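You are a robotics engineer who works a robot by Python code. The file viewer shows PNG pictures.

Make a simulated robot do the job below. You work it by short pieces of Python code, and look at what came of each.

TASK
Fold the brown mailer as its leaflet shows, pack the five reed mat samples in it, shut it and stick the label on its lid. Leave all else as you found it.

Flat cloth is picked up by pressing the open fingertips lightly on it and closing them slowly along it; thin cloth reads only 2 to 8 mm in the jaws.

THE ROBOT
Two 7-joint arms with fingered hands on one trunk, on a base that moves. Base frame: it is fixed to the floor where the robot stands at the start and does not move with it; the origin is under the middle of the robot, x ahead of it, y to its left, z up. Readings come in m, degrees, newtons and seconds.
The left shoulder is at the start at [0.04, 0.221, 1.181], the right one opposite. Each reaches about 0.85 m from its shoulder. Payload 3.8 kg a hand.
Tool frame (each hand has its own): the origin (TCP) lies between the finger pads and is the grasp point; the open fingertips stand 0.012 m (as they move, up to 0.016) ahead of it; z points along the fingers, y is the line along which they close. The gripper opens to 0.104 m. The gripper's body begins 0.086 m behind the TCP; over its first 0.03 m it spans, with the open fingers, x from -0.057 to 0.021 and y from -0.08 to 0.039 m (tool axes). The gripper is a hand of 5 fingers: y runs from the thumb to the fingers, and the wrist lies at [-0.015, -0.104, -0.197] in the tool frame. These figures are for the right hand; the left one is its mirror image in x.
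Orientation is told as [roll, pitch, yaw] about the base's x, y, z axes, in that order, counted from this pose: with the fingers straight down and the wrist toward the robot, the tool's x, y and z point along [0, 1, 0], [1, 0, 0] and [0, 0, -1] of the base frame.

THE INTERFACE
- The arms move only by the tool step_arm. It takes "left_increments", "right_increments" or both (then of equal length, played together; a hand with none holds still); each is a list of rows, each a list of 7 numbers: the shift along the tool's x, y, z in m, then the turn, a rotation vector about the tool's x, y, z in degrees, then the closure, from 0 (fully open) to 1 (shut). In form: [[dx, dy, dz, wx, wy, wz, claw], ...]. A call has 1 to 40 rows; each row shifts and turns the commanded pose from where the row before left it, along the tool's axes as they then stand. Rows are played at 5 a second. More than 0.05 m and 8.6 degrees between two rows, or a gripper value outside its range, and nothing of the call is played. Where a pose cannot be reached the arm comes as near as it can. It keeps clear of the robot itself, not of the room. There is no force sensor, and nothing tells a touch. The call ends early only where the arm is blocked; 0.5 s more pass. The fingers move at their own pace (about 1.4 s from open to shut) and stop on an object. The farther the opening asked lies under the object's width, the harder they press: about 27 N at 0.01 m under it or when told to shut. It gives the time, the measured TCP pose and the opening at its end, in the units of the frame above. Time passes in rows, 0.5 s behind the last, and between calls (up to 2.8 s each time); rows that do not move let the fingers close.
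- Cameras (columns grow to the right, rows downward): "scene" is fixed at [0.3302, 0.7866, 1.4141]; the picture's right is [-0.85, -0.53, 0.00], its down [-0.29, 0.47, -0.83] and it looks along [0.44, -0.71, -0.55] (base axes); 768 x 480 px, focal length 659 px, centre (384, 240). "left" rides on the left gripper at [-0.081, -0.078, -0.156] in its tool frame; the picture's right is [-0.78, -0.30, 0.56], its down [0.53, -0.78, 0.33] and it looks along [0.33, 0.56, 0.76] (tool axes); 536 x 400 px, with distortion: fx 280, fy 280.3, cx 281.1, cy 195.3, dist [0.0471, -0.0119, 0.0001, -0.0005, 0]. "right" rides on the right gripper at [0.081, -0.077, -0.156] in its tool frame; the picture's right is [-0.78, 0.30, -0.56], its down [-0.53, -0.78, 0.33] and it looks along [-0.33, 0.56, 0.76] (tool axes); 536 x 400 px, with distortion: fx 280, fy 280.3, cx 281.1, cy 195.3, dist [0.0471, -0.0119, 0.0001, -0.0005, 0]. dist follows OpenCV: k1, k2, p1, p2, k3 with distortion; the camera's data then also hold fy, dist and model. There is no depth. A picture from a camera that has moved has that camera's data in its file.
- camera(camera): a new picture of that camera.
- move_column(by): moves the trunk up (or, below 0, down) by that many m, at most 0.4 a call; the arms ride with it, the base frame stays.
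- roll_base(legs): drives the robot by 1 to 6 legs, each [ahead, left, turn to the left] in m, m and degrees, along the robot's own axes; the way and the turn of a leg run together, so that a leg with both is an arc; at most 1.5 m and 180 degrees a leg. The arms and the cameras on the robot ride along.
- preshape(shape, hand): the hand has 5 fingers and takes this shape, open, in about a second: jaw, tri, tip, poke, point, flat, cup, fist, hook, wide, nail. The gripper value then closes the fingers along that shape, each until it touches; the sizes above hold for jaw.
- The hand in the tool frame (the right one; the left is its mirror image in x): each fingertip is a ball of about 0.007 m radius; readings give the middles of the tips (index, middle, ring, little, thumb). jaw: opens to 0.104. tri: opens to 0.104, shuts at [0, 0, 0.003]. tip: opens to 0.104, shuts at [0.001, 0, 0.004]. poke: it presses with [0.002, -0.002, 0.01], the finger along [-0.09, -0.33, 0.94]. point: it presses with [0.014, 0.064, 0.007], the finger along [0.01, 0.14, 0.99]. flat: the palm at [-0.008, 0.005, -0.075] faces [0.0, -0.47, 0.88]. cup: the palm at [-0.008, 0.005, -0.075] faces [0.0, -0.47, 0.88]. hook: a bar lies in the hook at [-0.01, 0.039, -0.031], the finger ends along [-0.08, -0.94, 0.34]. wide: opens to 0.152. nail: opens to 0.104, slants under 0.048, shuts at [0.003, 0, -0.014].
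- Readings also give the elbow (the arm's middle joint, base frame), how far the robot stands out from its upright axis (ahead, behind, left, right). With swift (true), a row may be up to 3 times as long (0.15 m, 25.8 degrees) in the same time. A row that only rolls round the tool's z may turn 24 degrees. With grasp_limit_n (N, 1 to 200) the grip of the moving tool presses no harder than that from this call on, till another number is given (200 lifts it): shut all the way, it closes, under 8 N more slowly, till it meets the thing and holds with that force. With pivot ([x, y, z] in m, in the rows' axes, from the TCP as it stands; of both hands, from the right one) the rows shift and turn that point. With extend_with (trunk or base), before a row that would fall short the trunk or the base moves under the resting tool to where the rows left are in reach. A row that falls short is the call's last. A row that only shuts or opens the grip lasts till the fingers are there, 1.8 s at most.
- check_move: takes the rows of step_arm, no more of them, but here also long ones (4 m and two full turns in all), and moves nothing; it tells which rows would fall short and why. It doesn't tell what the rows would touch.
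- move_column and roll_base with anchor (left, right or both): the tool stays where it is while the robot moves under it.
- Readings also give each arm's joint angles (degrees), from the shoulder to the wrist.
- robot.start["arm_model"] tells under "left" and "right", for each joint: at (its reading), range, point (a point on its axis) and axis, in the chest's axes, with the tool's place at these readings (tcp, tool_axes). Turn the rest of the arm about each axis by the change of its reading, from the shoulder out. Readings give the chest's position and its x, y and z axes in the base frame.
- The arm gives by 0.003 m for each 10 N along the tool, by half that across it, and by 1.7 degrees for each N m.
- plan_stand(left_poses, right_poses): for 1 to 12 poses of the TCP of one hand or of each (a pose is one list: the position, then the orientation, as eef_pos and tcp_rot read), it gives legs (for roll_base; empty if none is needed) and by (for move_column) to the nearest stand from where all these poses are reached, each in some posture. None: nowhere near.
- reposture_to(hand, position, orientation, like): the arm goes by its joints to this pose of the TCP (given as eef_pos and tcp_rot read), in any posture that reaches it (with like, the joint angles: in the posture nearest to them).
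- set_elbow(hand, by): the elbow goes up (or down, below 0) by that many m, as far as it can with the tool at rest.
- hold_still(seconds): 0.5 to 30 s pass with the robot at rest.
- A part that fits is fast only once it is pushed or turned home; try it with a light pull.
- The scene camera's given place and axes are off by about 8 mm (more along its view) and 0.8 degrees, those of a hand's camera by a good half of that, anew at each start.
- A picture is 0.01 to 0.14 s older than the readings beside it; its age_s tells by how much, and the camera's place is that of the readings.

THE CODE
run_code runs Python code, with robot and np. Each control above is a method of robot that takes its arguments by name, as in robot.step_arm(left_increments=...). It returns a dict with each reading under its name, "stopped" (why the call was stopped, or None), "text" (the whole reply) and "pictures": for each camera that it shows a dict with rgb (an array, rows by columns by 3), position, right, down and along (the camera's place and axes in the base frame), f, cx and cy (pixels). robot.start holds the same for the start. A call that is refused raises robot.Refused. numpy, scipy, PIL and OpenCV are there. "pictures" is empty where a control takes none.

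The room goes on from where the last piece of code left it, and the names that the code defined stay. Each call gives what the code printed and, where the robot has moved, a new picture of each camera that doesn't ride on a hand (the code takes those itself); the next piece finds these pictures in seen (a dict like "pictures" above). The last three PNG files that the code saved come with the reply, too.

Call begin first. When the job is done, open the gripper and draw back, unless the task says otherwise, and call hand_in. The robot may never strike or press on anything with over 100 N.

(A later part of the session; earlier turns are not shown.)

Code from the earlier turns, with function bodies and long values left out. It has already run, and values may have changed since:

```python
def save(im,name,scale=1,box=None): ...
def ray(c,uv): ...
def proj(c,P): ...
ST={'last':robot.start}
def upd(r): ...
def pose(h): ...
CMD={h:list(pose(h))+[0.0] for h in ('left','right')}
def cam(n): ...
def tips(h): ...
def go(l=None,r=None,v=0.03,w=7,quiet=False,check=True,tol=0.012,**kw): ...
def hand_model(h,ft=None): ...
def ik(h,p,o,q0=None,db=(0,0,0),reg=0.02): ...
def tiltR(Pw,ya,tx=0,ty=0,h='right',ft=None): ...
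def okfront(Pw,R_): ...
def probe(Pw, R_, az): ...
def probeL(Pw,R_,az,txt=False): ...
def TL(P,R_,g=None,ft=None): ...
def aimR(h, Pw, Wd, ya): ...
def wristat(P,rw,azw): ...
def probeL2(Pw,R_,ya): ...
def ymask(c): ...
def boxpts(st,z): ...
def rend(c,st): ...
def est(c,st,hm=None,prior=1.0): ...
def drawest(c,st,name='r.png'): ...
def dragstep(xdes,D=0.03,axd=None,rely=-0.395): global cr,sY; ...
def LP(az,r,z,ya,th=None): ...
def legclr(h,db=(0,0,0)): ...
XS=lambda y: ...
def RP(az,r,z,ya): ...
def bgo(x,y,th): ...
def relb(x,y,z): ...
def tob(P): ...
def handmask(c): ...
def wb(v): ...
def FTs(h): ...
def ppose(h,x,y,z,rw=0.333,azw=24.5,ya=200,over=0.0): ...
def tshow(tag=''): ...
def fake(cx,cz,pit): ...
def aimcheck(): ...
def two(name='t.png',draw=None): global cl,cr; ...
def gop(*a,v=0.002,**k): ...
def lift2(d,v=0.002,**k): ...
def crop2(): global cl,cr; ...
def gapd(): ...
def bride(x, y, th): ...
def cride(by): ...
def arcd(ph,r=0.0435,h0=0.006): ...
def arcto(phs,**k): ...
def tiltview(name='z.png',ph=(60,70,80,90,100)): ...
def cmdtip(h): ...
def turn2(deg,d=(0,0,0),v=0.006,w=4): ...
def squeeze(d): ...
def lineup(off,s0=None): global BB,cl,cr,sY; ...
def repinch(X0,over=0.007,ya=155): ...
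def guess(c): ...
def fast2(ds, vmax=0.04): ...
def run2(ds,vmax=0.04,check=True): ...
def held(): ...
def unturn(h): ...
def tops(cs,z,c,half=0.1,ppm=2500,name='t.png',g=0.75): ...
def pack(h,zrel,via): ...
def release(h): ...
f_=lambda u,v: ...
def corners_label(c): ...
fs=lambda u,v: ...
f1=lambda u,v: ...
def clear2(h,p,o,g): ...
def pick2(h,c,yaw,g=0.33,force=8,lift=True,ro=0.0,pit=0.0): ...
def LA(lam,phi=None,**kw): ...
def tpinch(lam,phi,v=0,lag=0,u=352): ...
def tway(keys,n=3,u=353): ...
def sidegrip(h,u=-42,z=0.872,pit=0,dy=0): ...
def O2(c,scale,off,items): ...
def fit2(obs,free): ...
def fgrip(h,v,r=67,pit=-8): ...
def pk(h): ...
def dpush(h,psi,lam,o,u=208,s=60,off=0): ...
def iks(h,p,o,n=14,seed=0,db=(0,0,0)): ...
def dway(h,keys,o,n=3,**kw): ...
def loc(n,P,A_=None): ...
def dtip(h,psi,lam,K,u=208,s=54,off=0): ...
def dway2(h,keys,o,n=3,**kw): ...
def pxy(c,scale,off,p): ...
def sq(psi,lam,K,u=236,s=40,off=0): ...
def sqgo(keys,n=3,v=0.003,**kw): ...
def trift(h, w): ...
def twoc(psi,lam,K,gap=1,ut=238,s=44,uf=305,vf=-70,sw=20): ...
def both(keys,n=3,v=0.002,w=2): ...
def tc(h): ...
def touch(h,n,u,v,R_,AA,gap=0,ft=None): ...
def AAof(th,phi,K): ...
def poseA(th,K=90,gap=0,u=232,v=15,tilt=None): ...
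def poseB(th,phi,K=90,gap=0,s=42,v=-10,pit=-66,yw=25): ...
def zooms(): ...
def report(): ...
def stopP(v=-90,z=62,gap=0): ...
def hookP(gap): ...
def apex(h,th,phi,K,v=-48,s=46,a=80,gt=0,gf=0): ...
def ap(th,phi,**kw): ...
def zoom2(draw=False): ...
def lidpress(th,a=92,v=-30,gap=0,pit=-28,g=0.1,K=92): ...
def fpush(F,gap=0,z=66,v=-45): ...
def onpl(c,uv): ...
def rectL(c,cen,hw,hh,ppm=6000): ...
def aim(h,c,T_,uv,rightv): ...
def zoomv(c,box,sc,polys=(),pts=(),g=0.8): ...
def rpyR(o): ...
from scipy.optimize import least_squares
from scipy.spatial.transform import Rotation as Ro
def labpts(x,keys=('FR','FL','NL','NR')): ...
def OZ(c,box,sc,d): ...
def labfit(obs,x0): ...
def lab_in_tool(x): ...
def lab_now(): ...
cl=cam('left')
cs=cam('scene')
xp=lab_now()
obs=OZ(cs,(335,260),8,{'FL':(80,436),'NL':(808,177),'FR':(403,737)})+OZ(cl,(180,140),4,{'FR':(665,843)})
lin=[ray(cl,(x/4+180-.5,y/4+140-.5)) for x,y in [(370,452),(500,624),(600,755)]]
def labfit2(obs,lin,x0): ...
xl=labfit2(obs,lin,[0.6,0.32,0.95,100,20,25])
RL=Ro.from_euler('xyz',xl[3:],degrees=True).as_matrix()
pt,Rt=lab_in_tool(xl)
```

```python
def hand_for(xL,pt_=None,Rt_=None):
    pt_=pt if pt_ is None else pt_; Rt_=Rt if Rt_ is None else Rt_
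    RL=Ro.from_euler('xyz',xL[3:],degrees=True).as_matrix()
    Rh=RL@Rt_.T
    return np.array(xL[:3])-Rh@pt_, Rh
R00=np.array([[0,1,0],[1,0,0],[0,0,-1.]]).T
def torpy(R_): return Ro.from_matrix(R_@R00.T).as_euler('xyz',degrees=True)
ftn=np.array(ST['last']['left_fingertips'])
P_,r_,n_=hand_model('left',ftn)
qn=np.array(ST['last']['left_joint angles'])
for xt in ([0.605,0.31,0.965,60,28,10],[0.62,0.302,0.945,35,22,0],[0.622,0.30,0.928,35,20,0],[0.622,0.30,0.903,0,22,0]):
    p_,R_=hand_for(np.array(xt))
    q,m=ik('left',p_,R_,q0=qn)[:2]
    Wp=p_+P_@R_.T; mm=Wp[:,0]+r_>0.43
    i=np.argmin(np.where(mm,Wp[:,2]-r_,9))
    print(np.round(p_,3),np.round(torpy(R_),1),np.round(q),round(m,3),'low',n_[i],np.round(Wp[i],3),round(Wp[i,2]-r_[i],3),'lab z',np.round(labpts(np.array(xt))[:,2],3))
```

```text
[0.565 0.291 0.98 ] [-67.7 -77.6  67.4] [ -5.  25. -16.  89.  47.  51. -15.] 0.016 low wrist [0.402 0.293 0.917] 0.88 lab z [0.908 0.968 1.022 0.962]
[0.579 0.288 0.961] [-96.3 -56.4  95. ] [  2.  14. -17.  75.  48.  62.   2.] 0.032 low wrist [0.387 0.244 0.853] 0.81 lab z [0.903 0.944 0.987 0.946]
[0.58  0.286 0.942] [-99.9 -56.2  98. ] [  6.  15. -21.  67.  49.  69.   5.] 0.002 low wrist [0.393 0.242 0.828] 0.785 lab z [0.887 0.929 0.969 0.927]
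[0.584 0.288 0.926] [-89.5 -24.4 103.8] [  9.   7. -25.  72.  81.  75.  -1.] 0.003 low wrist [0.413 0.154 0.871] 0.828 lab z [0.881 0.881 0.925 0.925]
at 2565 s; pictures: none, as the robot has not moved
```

```python
def lowest(p_,R_,ft=None,h='left'):
    P_,r_,n_=hand_model(h,np.array(ST['last'][h+'_fingertips']) if ft is None else ft)
    Wp=p_+P_@R_.T
    # distance to table slab
    dx=np.maximum(0.447-0.035*Wp[:,1]-Wp[:,0],0); dz=np.maximum(Wp[:,2]-0.802,0)
    dt=np.hypot(dx,dz)-r_
    lo=np.array([0.589,0.24,0.8]); hi=np.array([0.707,0.36,0.876])
    dd=np.linalg.norm(np.maximum(np.maximum(lo-Wp,Wp-hi),0),axis=1)-r_
    return ('table',n_[dt.argmin()],round(dt.min(),3),'disp',n_[dd.argmin()],round(dd.min(),3))
for xt in ([0.605,0.31,0.965,60,32,10],[0.62,0.302,0.955,35,32,0],[0.62,0.30,0.935,35,32,0],[0.62,0.30,0.91,0,30,0]):
    p_,R_=hand_for(np.array(xt))
    q,m=ik('left',p_,R_,q0=qn)[:2]
    print(np.round(p_,3),np.round(torpy(R_),1),np.round(q),round(m,3),lowest(p_,R_),'lab',np.round(labpts(np.array(xt)),3).tolist())
```

```text
[0.567 0.291 0.983] [-54.5 -75.1  54.5] [ -7.  27. -16.  94.  53.  46. -20.] 0.003 ('table', 'wrist', np.float64(0.091), 'disp', 'index3', np.float64(0.097)) lab [[0.639, 0.296, 0.906], [0.667, 0.341, 0.963], [0.571, 0.324, 1.024], [0.543, 0.279, 0.967]]
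[0.582 0.288 0.978] [-78.3 -56.   80. ] [ -3.  20. -18.  90.  65.  51. -15.] 0.006 ('table', 'wrist', np.float64(0.078), 'disp', 'index3', np.float64(0.092)) lab [[0.657, 0.27, 0.905], [0.681, 0.334, 0.943], [0.583, 0.334, 1.005], [0.559, 0.27, 0.967]]
[0.582 0.286 0.958] [-78.3 -56.   80. ] [ -1.  20. -20.  86.  63.  54. -13.] 0.019 ('table', 'wrist', np.float64(0.062), 'disp', 'index3', np.float64(0.072)) lab [[0.657, 0.268, 0.885], [0.681, 0.332, 0.923], [0.583, 0.332, 0.985], [0.559, 0.268, 0.947]]
[0.585 0.288 0.938] [-80.8 -26.1 100.1] [  6.   9. -24.  82.  88.  72. -15.] 0.002 ('table', 'wrist', np.float64(0.067), 'disp', 'thumb3', np.float64(0.05)) lab [[0.67, 0.261, 0.881], [0.67, 0.339, 0.881], [0.57, 0.339, 0.939], [0.57, 0.261, 0.939]]
at 2565 s; pictures: none, as the robot has not moved
```

```python
way=[hand_for(np.array(xt))+(1.0,) for xt in ([0.607,0.31,0.96,58,32,10],[0.622,0.302,0.948,35,32,0])]
go(l=way,v=0.006,w=4)
print(ST['last']['left_fingertips'])
cl=cam('left'); cs=cam('scene')
xp=lab_now(); print(np.round(xp,4))
save(zoomv(cl,(180,140,480,400),4,[labpts(xp)],[],g=0.8),'l.png')
save(zoomv(cs,(300,240,520,400),5,[labpts(xp)],[]),'s.png')
```

```text
left [0.5851 0.2876 0.9721] [-78.4, -56.0, 79.9] w 0.0 err [ 0.0012 -0.0007  0.0015] rot err 0.2 J [-4.3, -6.3, 6.6, 88.5, 17.7, 35.8, 11.4]
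[[-0.0036, -0.0088, -0.0013], [0.0065, 0.008, 0.0049], [0.025, -0.0052, -0.065], [0.0374, -0.0051, -0.0699], [0.0124, 0.0081, -0.0051]]
[ 0.6232  0.3012  0.9495 34.9972 31.9472 -0.1638]
at 2567 s; pictures: scene, l.png, s.png
```

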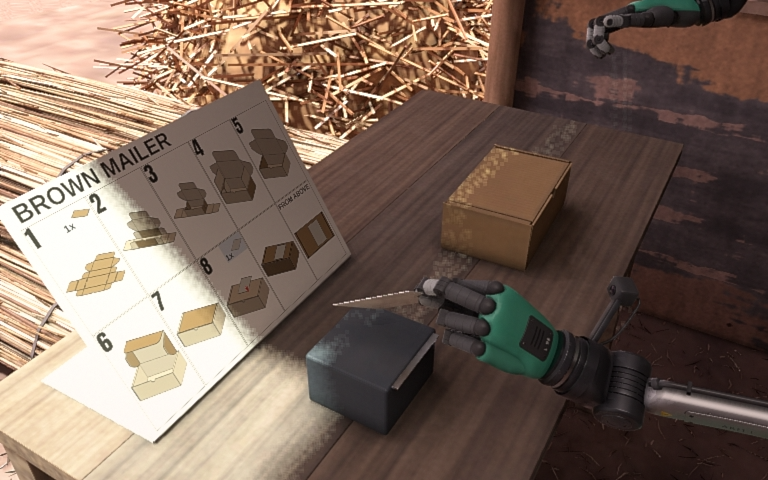

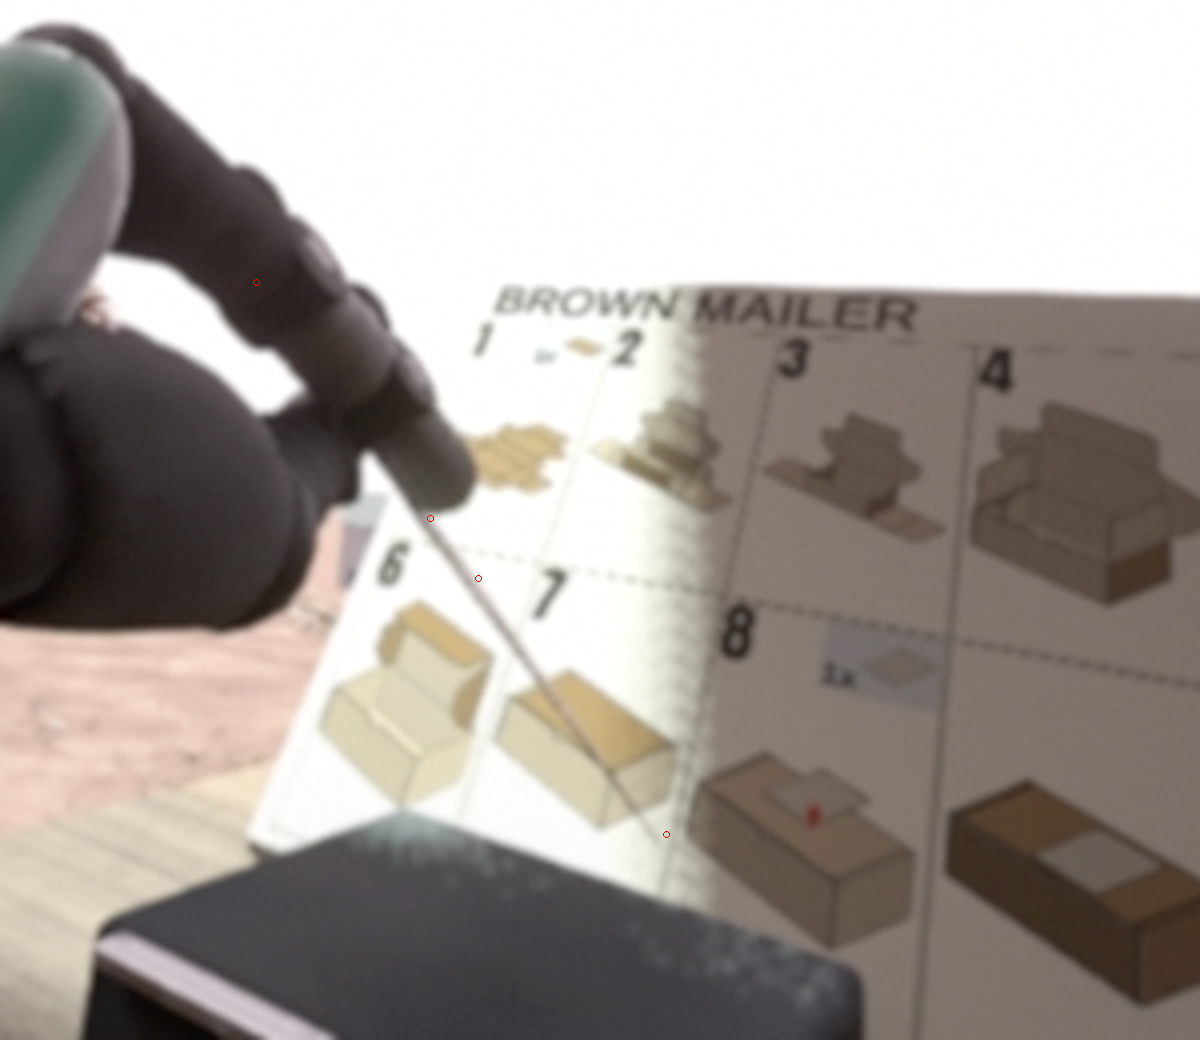

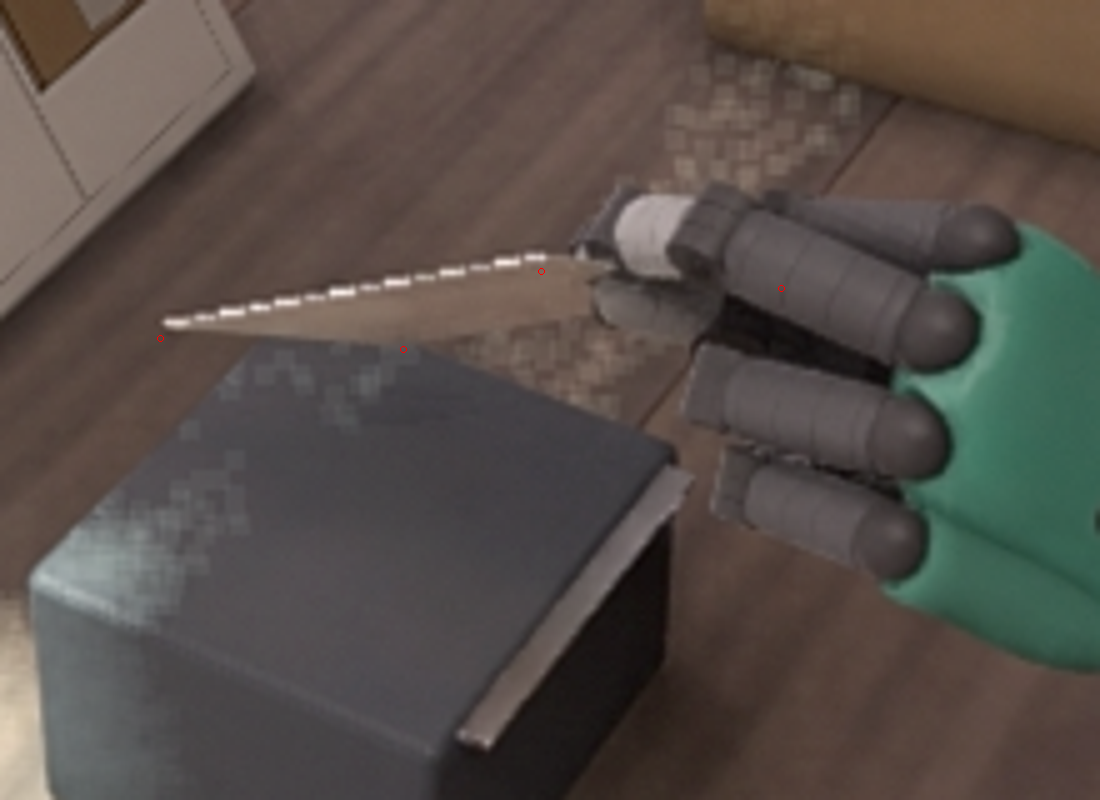

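```python
go(l=[hand_for(np.array([0.624,0.302,0.937,35,32,0]))+(1.0,)],v=0.006,w=4)
r=robot.step_arm(left_increments=[[0,0,0,0,0,0,1.0]]*4,grasp_limit_n=4); upd(r)
print(r['stopped'],ST['last']['left_fingertips'],ST['last']['left_grip_width'])
cl=cam('left'); cs=cam('scene')
xp=lab_now(); print(np.round(xp,4))
save(zoomv(cl,(180,140,480,400),4,[labpts(xp)],[],g=0.8),'l.png')
save(zoomv(cs,(300,240,520,400),5,[labpts(xp)],[]),'s.png')
```

```text
left [0.5865 0.2877 0.9599] [-78.5, -56.2, 80.1] w 0.0 err [ 0.0006 -0.0006  0.0003] rot err 0.2 J [-3.7, -3.7, 4.4, 85.5, 21.9, 38.6, 9.4]
None [[-0.0082, 0.0031, 0.003], [0.0091, 0.0087, 0.0054], [0.025, -0.0052, -0.065], [0.0374, -0.0051, -0.0699], [0.0061, -0.0035, 0.0009]] 0.0
[ 0.6246  0.3015  0.937  35.2293 31.9124  0.059 ]
at 2569 s; pictures: scene, l.png, s.png
```

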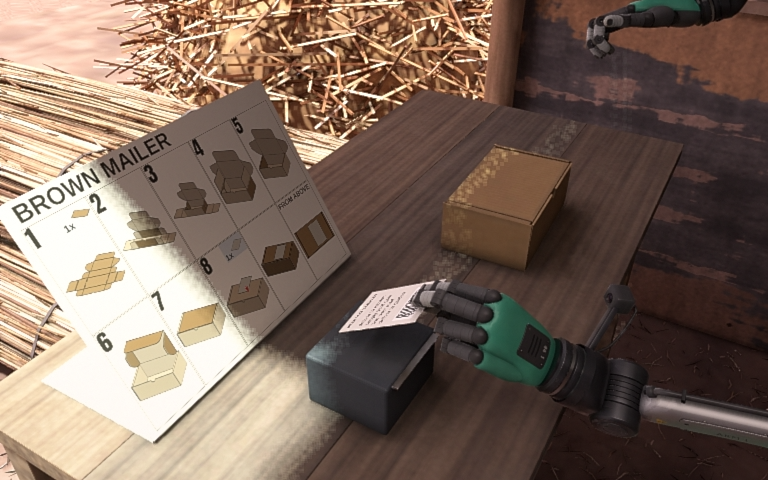

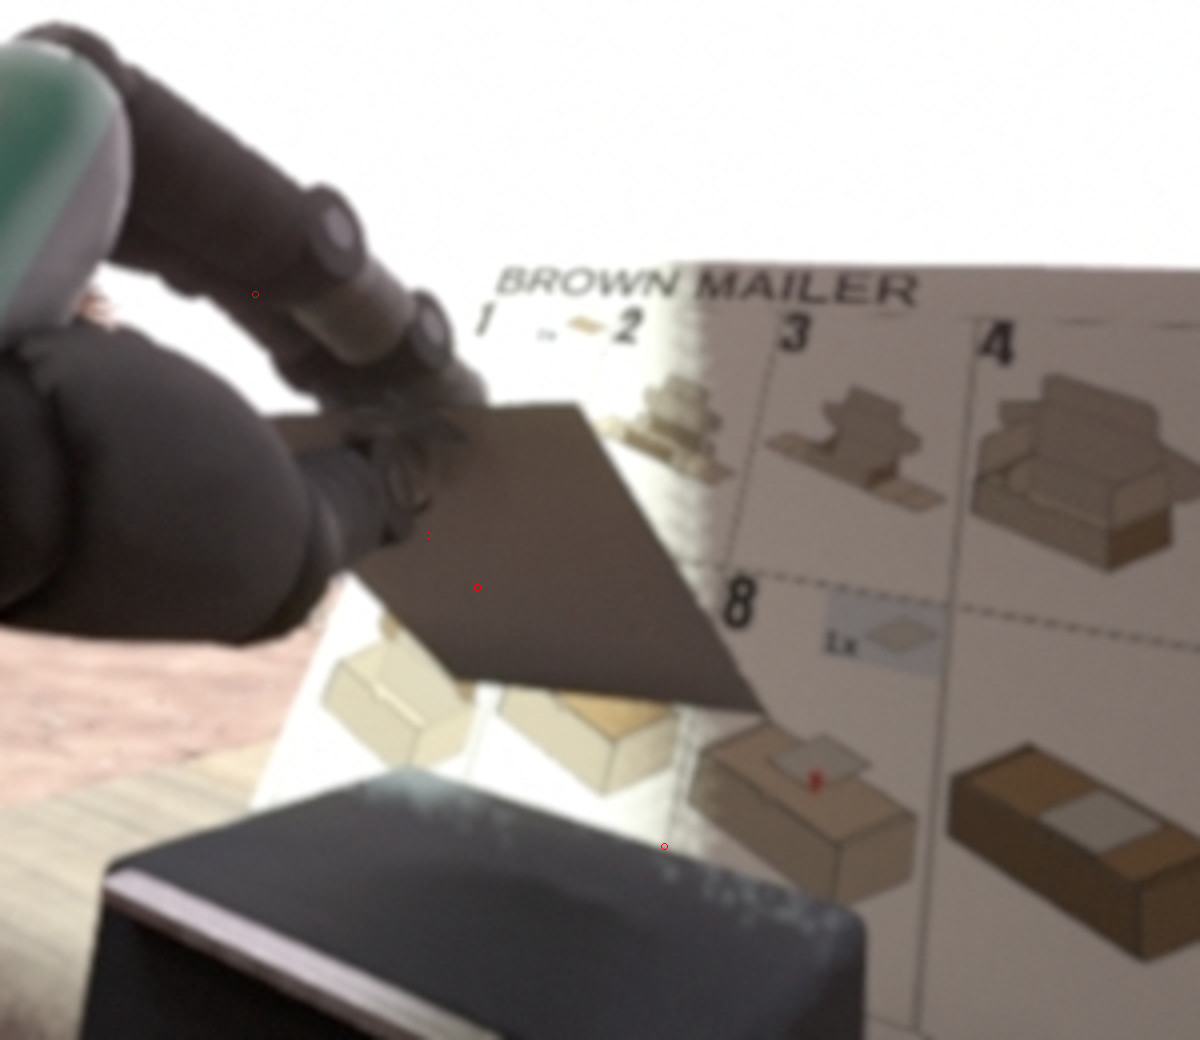

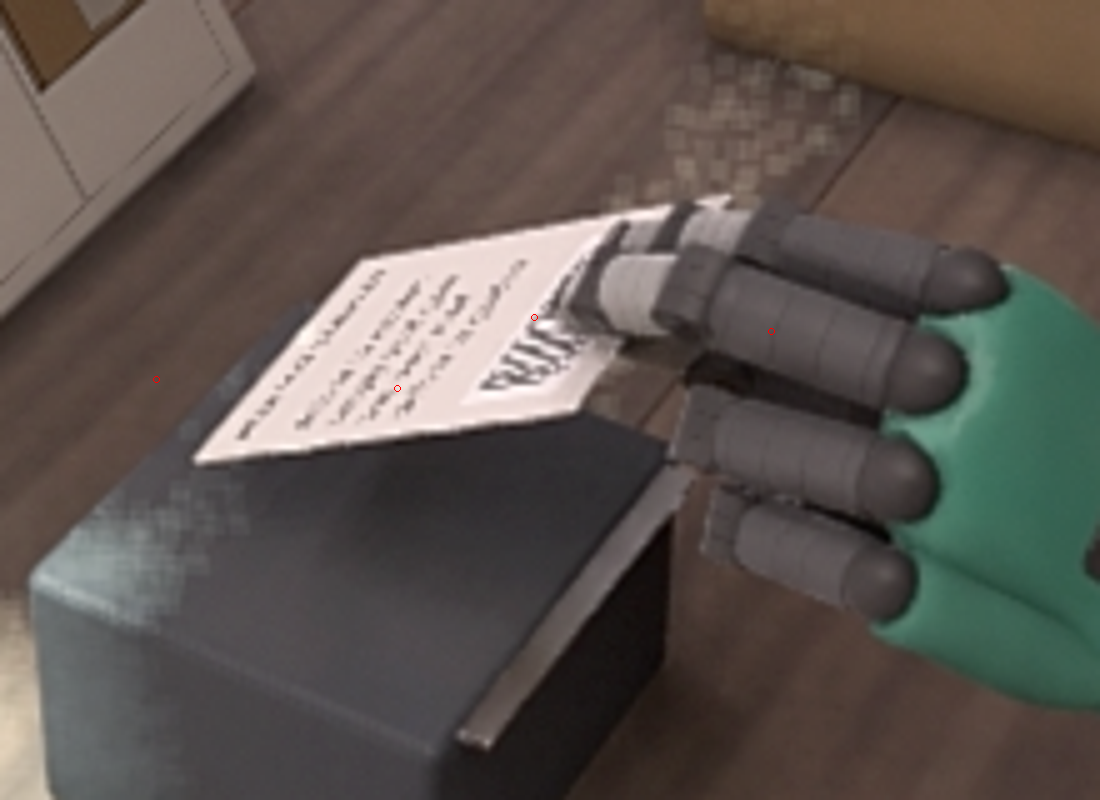

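```python
for i in range(3):
    upd(robot.hold_still(seconds=2)); print(ST['last']['left_fingertips'],ST['last']['left_grip_width'])
cl=cam('left'); cs=cam('scene')
save(zoomv(cl,(180,140,480,400),4,[],[],g=0.8),'l.png')
save(zoomv(cs,(320,260,470,360),8,[],[]),'s.png')
```

```text
[[-0.0082, 0.0031, 0.003], [0.0084, 0.009, 0.0059], [0.0252, -0.0052, -0.0631], [0.0377, -0.0062, -0.0676], [0.0061, -0.0035, 0.0009]] 0.0
[[-0.0082, 0.0031, 0.003], [0.0084, 0.009, 0.0059], [0.0252, -0.0052, -0.0631], [0.0377, -0.0062, -0.0676], [0.0061, -0.0035, 0.0009]] 0.0
[[-0.0082, 0.0031, 0.003], [0.0084, 0.009, 0.0059], [0.0252, -0.0052, -0.0631], [0.0377, -0.0062, -0.0676], [0.0061, -0.0035, 0.0009]] 0.0
at 2575 s; pictures: scene, l.png, s.png
```

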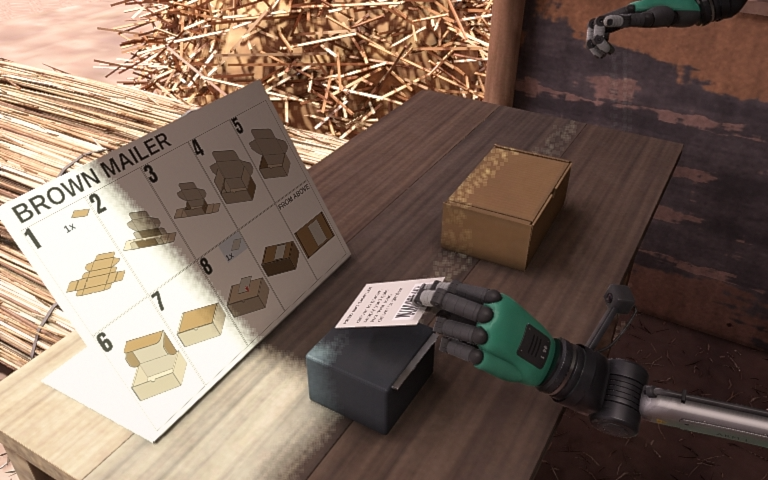

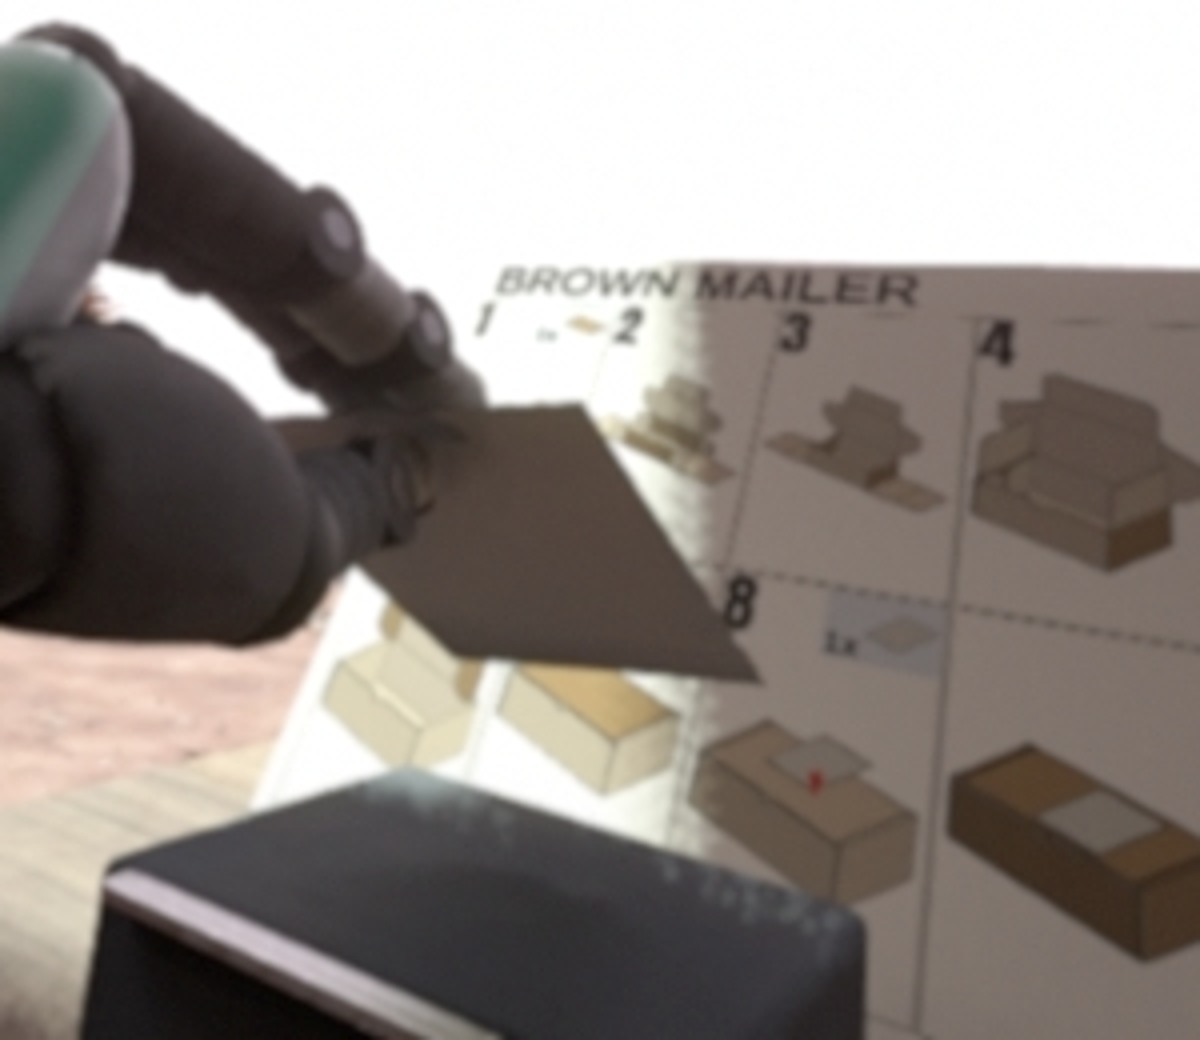

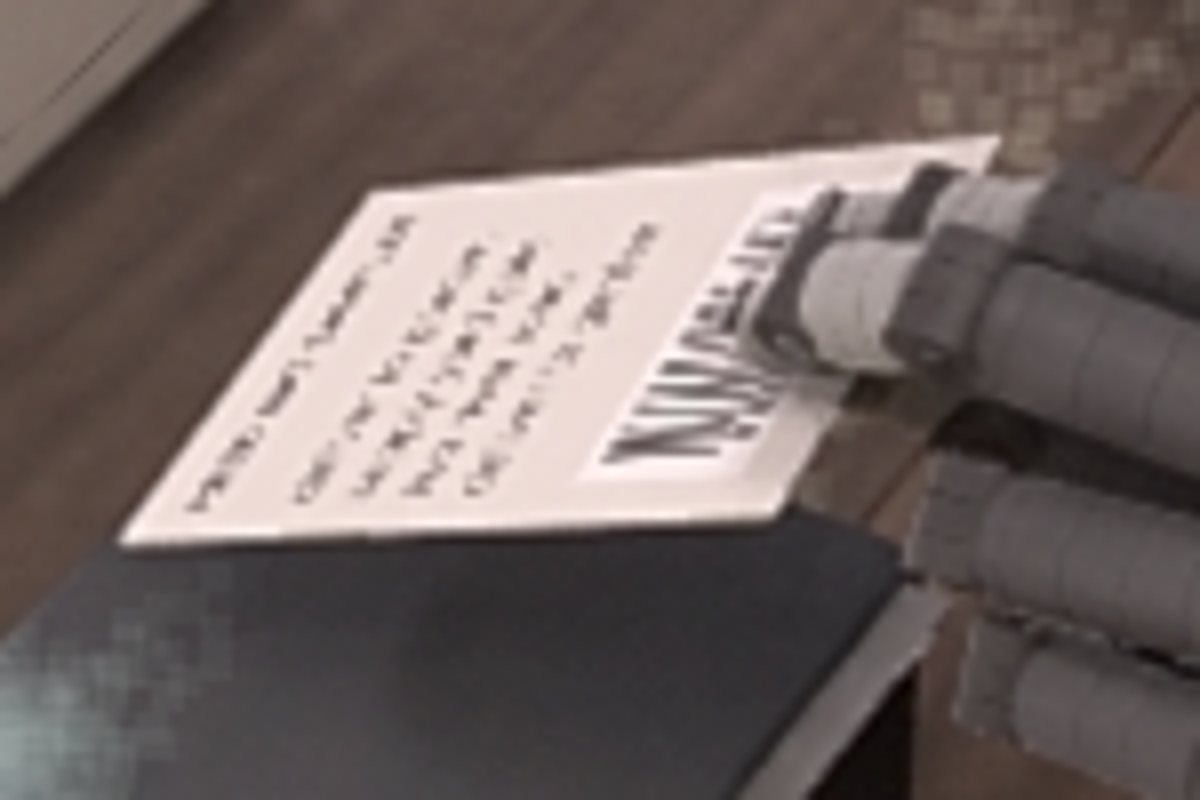

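```python
obs=OZ(cs,(320,260),8,{'FR':(370,191),'FL':(120,545),'NL':(776,519),'NR':(1001,135)})+OZ(cl,(180,140),4,{'NR':(583,404),'FR':(765,685),'FL':(452,655)})
xl=labfit(obs,[0.62,0.3,0.94,0,25,0]); print(np.round(labpts(xl),4))
RL=Ro.from_euler('xyz',xl[3:],degrees=True).as_matrix()
print(np.round((tips('left')-xl[:3])@RL,4))
pt,Rt=lab_in_tool(xl); print(np.round(pt,4),np.round(Rt,3))
cl0=cl
upd(robot.hold_still(seconds=8)); print(ST['last']['left_fingertips'])
cl=cam('left'); cs=cam('scene')
xp=lab_now()
save(zoomv(cl,(180,140,480,400),4,[labpts(xp)],[],g=0.8),'l.png')
save(zoomv(cs,(320,260,470,360),8,[labpts(xp)],[]),'s.png')
```

```text
fit [0.6315 0.2956 0.9403] [-7.4 26.5  1.5] res [ 1.   1.7 -0.1  1.2 -1.2  0.8  0.4  1.   1.3 -0.5  0.6 -1.1  0.2 -0.8]
[[0.6864 0.2582 0.9191]
 [0.6798 0.3357 0.91  ]
 [0.5767 0.3329 0.9615]
 [0.5833 0.2554 0.9706]]
[[-0.0487 -0.0124  0.0031]
 [-0.0441  0.0048  0.0026]
 [-0.1014  0.0189 -0.0393]
 [-0.1027  0.03   -0.0466]
 [-0.0459 -0.0024 -0.0089]]
[ 0.0145 -0.0073  0.0468] [[ 0.213  0.896 -0.39 ]
 [-0.272  0.438  0.857]
 [ 0.939 -0.076  0.337]]
[[-0.0082, 0.0031, 0.003], [0.0084, 0.009, 0.0059], [0.0252, -0.0052, -0.0631], [0.0377, -0.0062, -0.0676], [0.0061, -0.0035, 0.0009]]
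at 2583 s; pictures: scene, l.png, s.png
```

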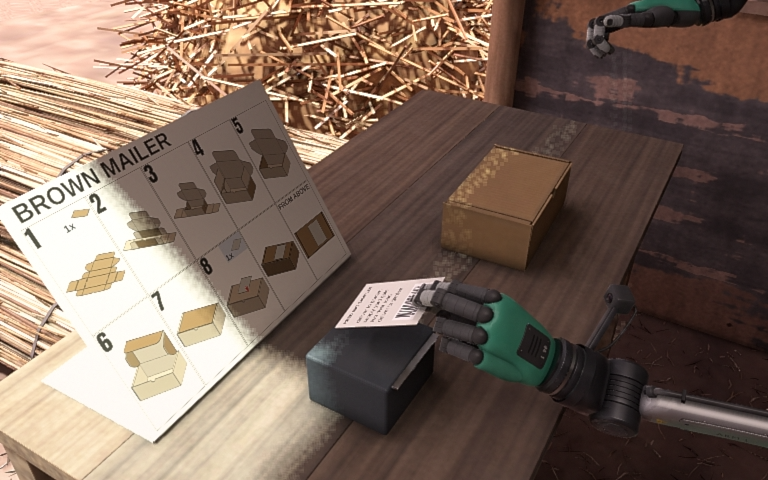

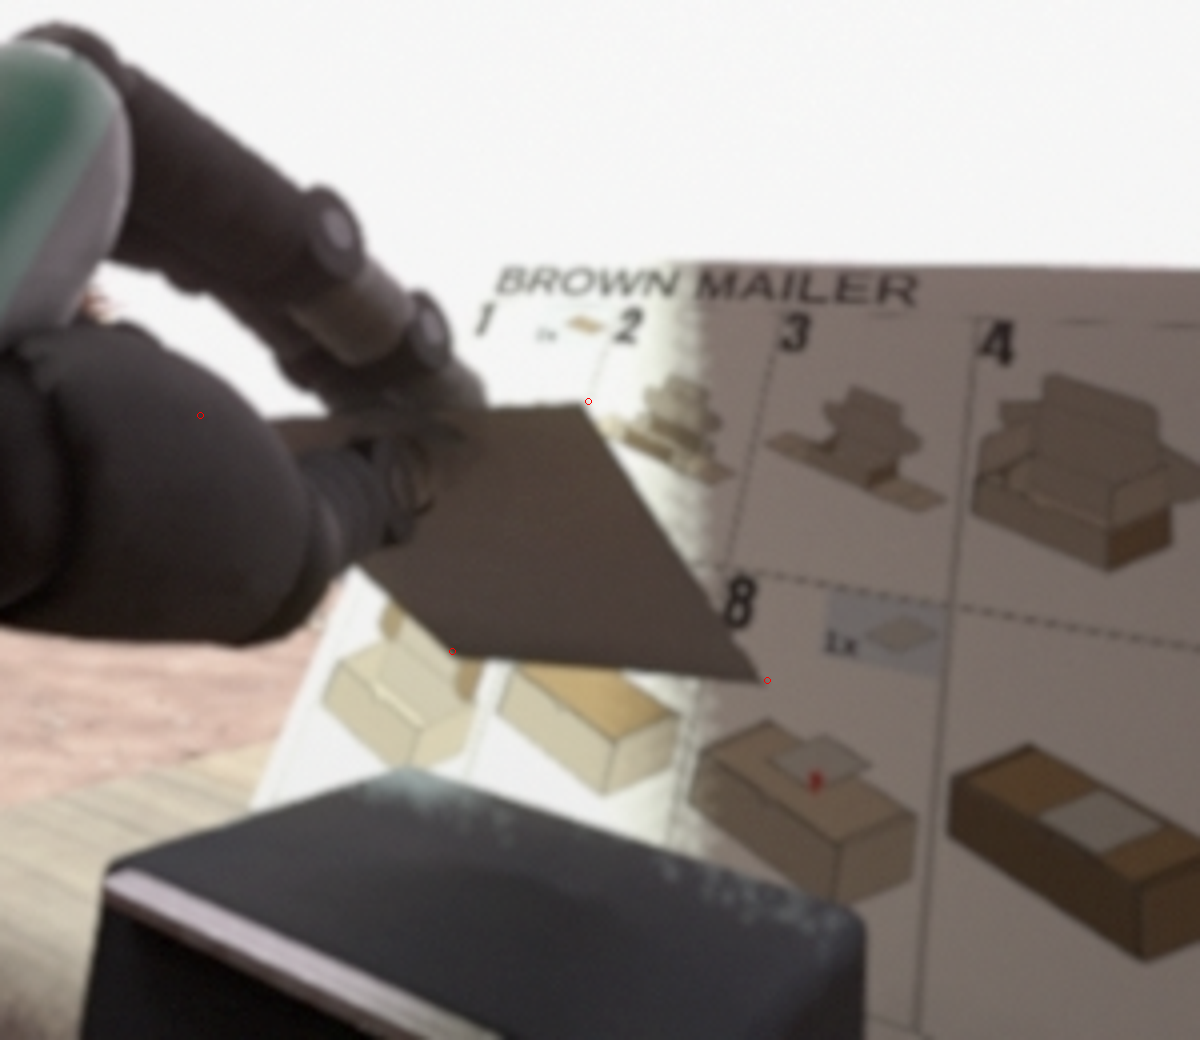

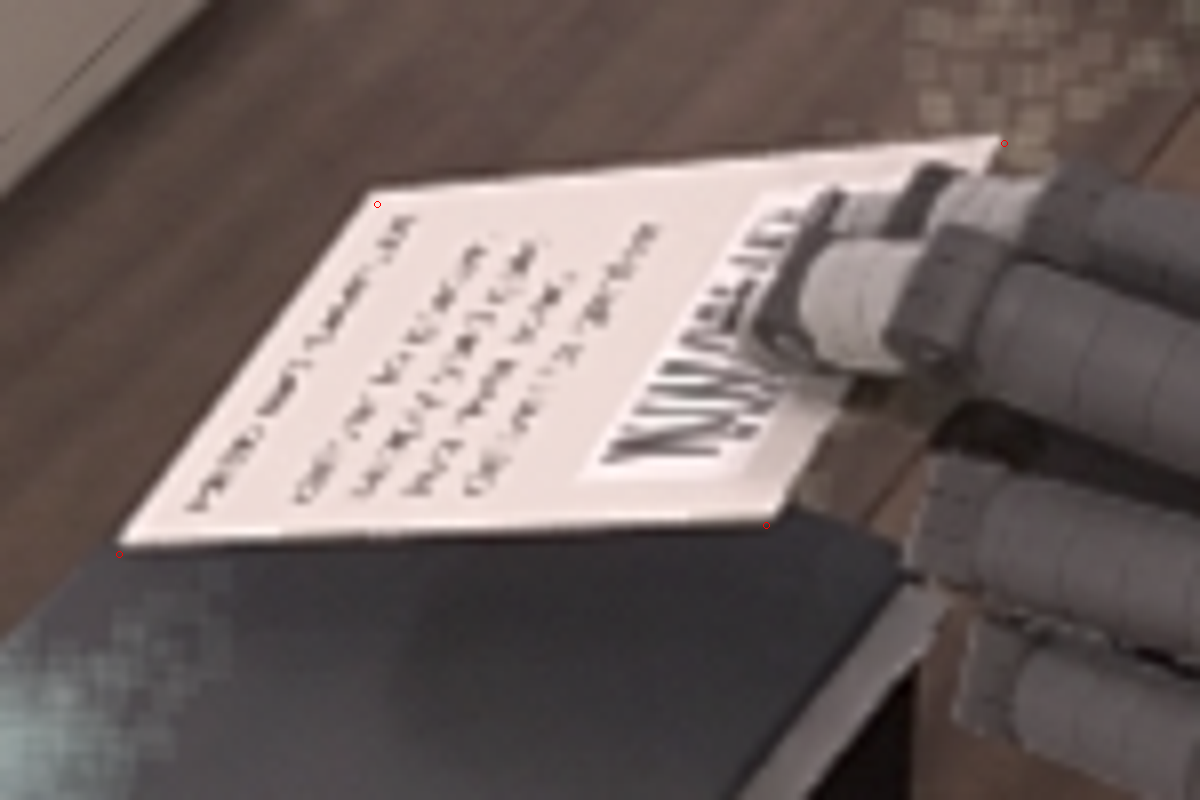

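```python
p_,R_=CMD['left'][0].copy(),CMD['left'][1].copy()
go(l=[(p_+[0,0,-0.015],R_,1.0)],v=0.005)
r=robot.step_arm(left_increments=[[0,0,0,0,0,0,1.0]]*4,grasp_limit_n=2); upd(r)
print(r['stopped'],ST['last']['left_fingertips'],ST['last']['left_grip_width'])
upd(robot.hold_still(seconds=4)); print(ST['last']['left_fingertips'])
cl=cam('left'); cs=cam('scene')
xp=lab_now()
save(zoomv(cl,(180,140,480,400),4,[labpts(xp)],[],g=0.8),'l.png')
save(zoomv(cs,(320,260,470,360),8,[labpts(xp)],[]),'s.png')
```

```text
left [0.5857 0.2872 0.9454] [-78.5, -56.2, 80.1] w 0.0 err [-0.0002 -0.0011  0.0008] rot err 0.2 J [-3.0, -0.2, 0.9, 82.1, 27.9, 42.2, 6.6]
None [[-0.008, 0.0039, 0.004], [0.0082, 0.0084, 0.0052], [0.0249, -0.0066, -0.0595], [0.0375, -0.0063, -0.0659], [0.0042, -0.0045, 0.0033]] 0.0
[[-0.008, 0.0039, 0.004], [0.0082, 0.0084, 0.0052], [0.0253, -0.0062, -0.0588], [0.0363, -0.0069, -0.0643], [0.0033, -0.0049, 0.0028]]
at 2589 s; pictures: scene, l.png, s.png
```

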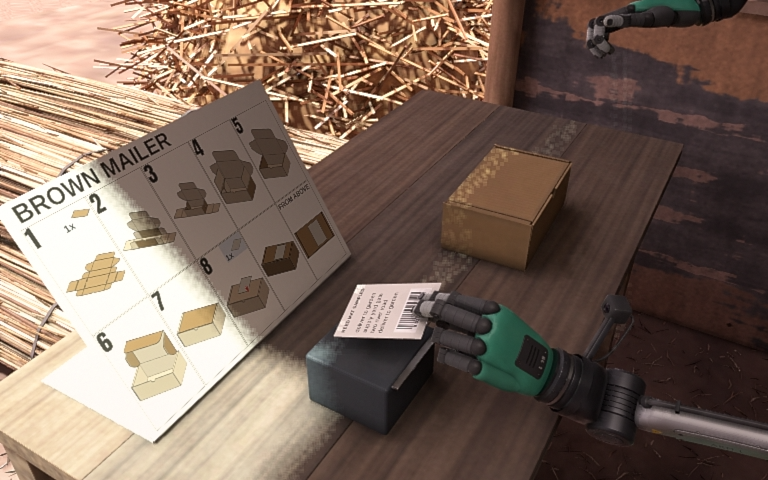

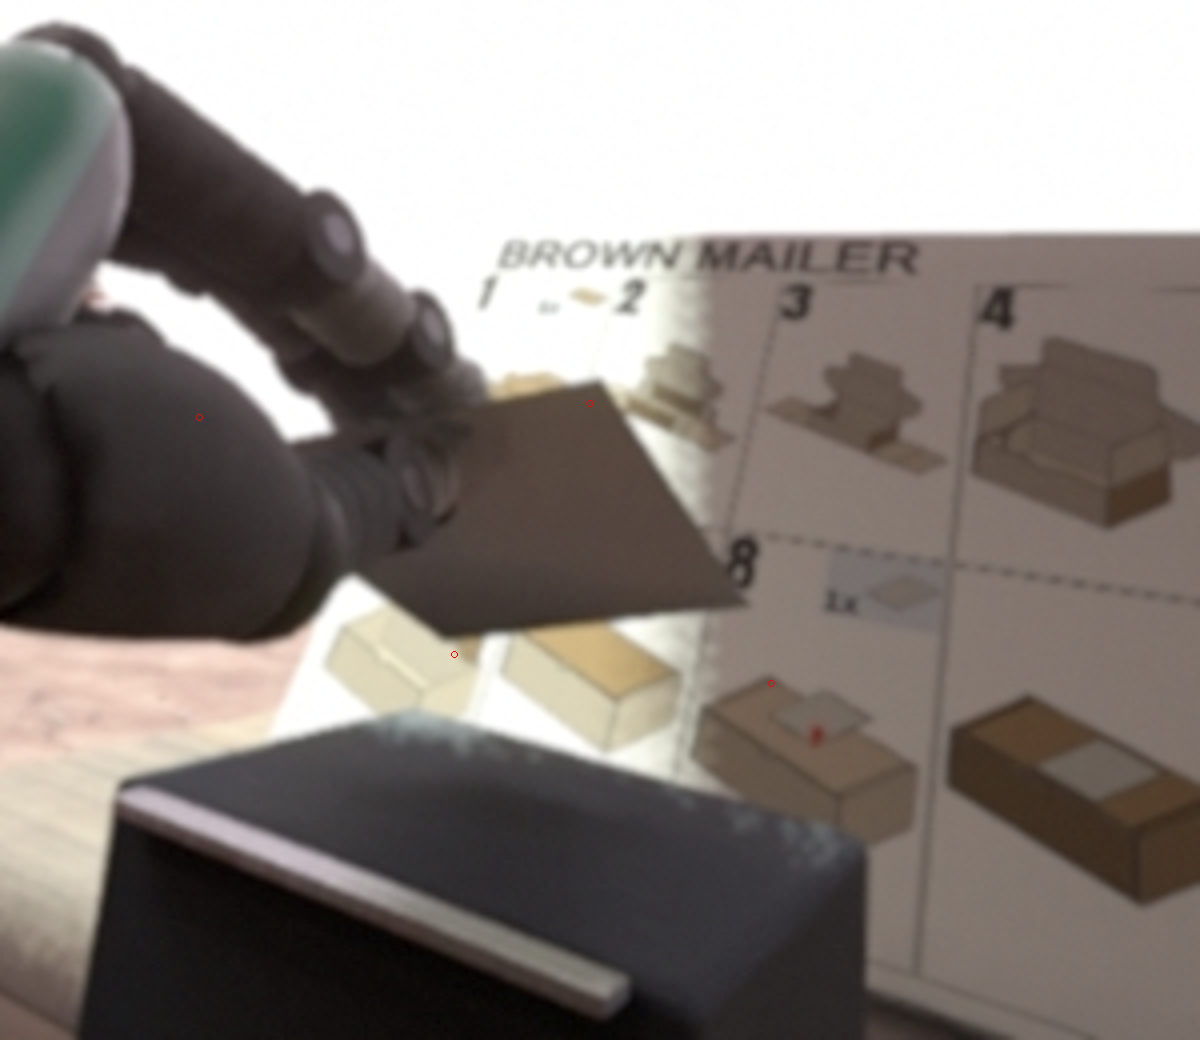

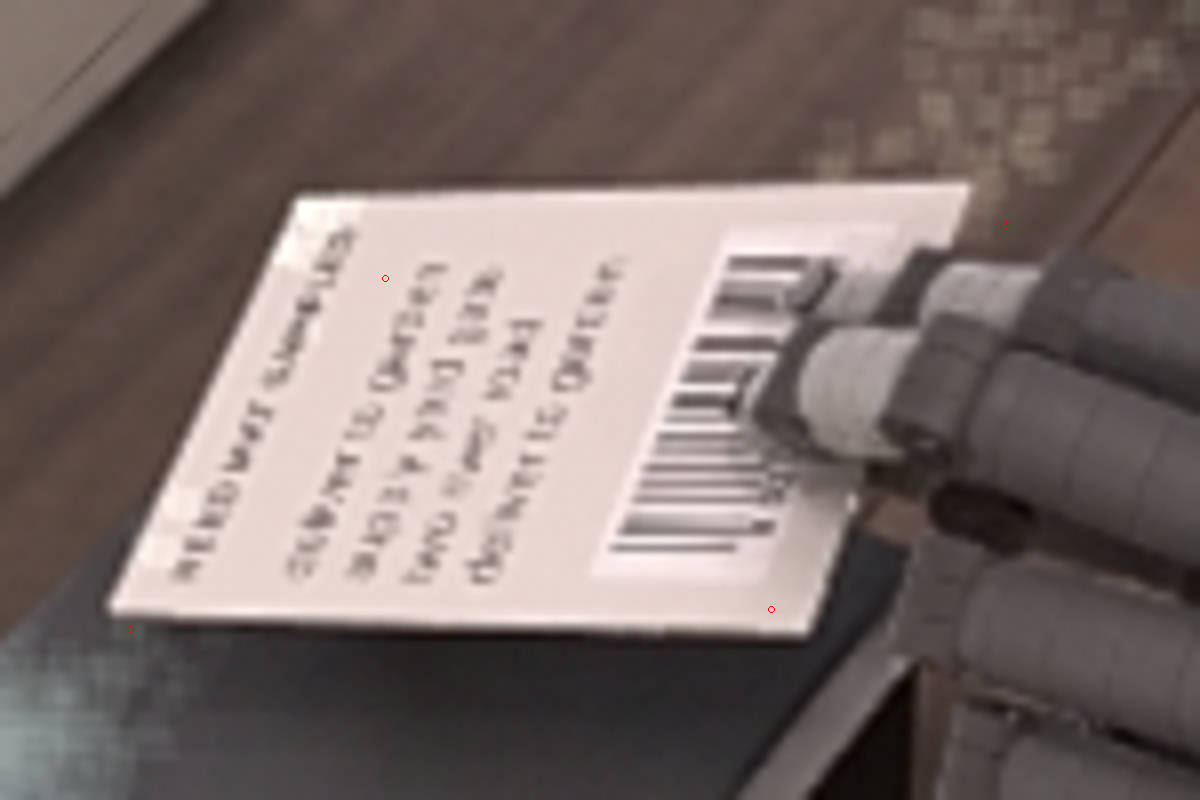

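```python
obs=OZ(cs,(320,260),8,{'FR':(297,198),'FL':(108,611),'NL':(807,637),'NR':(972,183)})+OZ(cl,(180,140),4,{'NR':(600,380),'FR':(750,603),'FL':(447,638)})
xl=labfit(obs,[0.62,0.3,0.94,0,25,0])
RL=Ro.from_euler('xyz',xl[3:],degrees=True).as_matrix()
print(np.round((tips('left')-xl[:3])@RL,4))
pt,Rt=lab_in_tool(xl); print(np.round(pt,4),np.round(Rt,3))
xt=np.array([0.625,0.30,0.935,0,22,1])
p_,R_=hand_for(xt); print(np.round(p_,3),np.round(torpy(R_),1),lowest(p_,R_))
go(l=[(p_,R_,1.0)],v=0.005,w=3)
upd(robot.hold_still(seconds=10)); print(ST['last']['left_fingertips'])
cl=cam('left'); cs=cam('scene')
xp=lab_now()
save(zoomv(cl,(180,140,480,400),4,[labpts(xp)],[],g=0.8),'l.png')
save(zoomv(cs,(320,260,470,360),8,[labpts(xp)],[]),'s.png')
```

```text
fit [0.634  0.2973 0.9301] [-16.5  20.6   5.3] res [ 0.9  0.8 -0.5  1.5 -0.8  1.   0.2  0.7  1.1 -0.6  1.1 -0.7 -0.4 -0.8]
[[-0.0496 -0.0117  0.0018]
 [-0.0458  0.0047  0.0024]
 [-0.1017  0.0272 -0.0288]
 [-0.1046  0.0383 -0.0333]
 [-0.0471 -0.0032 -0.0095]]
[ 0.0139 -0.0023  0.0497] [[ 0.211  0.946 -0.245]
 [-0.155  0.28   0.947]
 [ 0.965 -0.162  0.206]]
[0.576 0.295 0.95 ] [-60.8 -69.5  54. ] ('table', 'wrist', np.float64(0.063), 'disp', 'thumb3', np.float64(0.061))
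left [0.5777 0.294  0.9508] [-60.7, -69.4, 53.8] w 0.0 err [ 0.0018 -0.0006  0.0009] rot err 0.1 J [-6.2, 16.9, -5.7, 85.9, 27.8, 39.7, 7.6]
[[-0.008, 0.0039, 0.004], [0.0082, 0.0084, 0.0052], [0.0253, -0.0062, -0.0588], [0.0363, -0.0069, -0.0643], [0.0033, -0.0049, 0.0028]]
at 2601 s; pictures: scene, l.png, s.png
```

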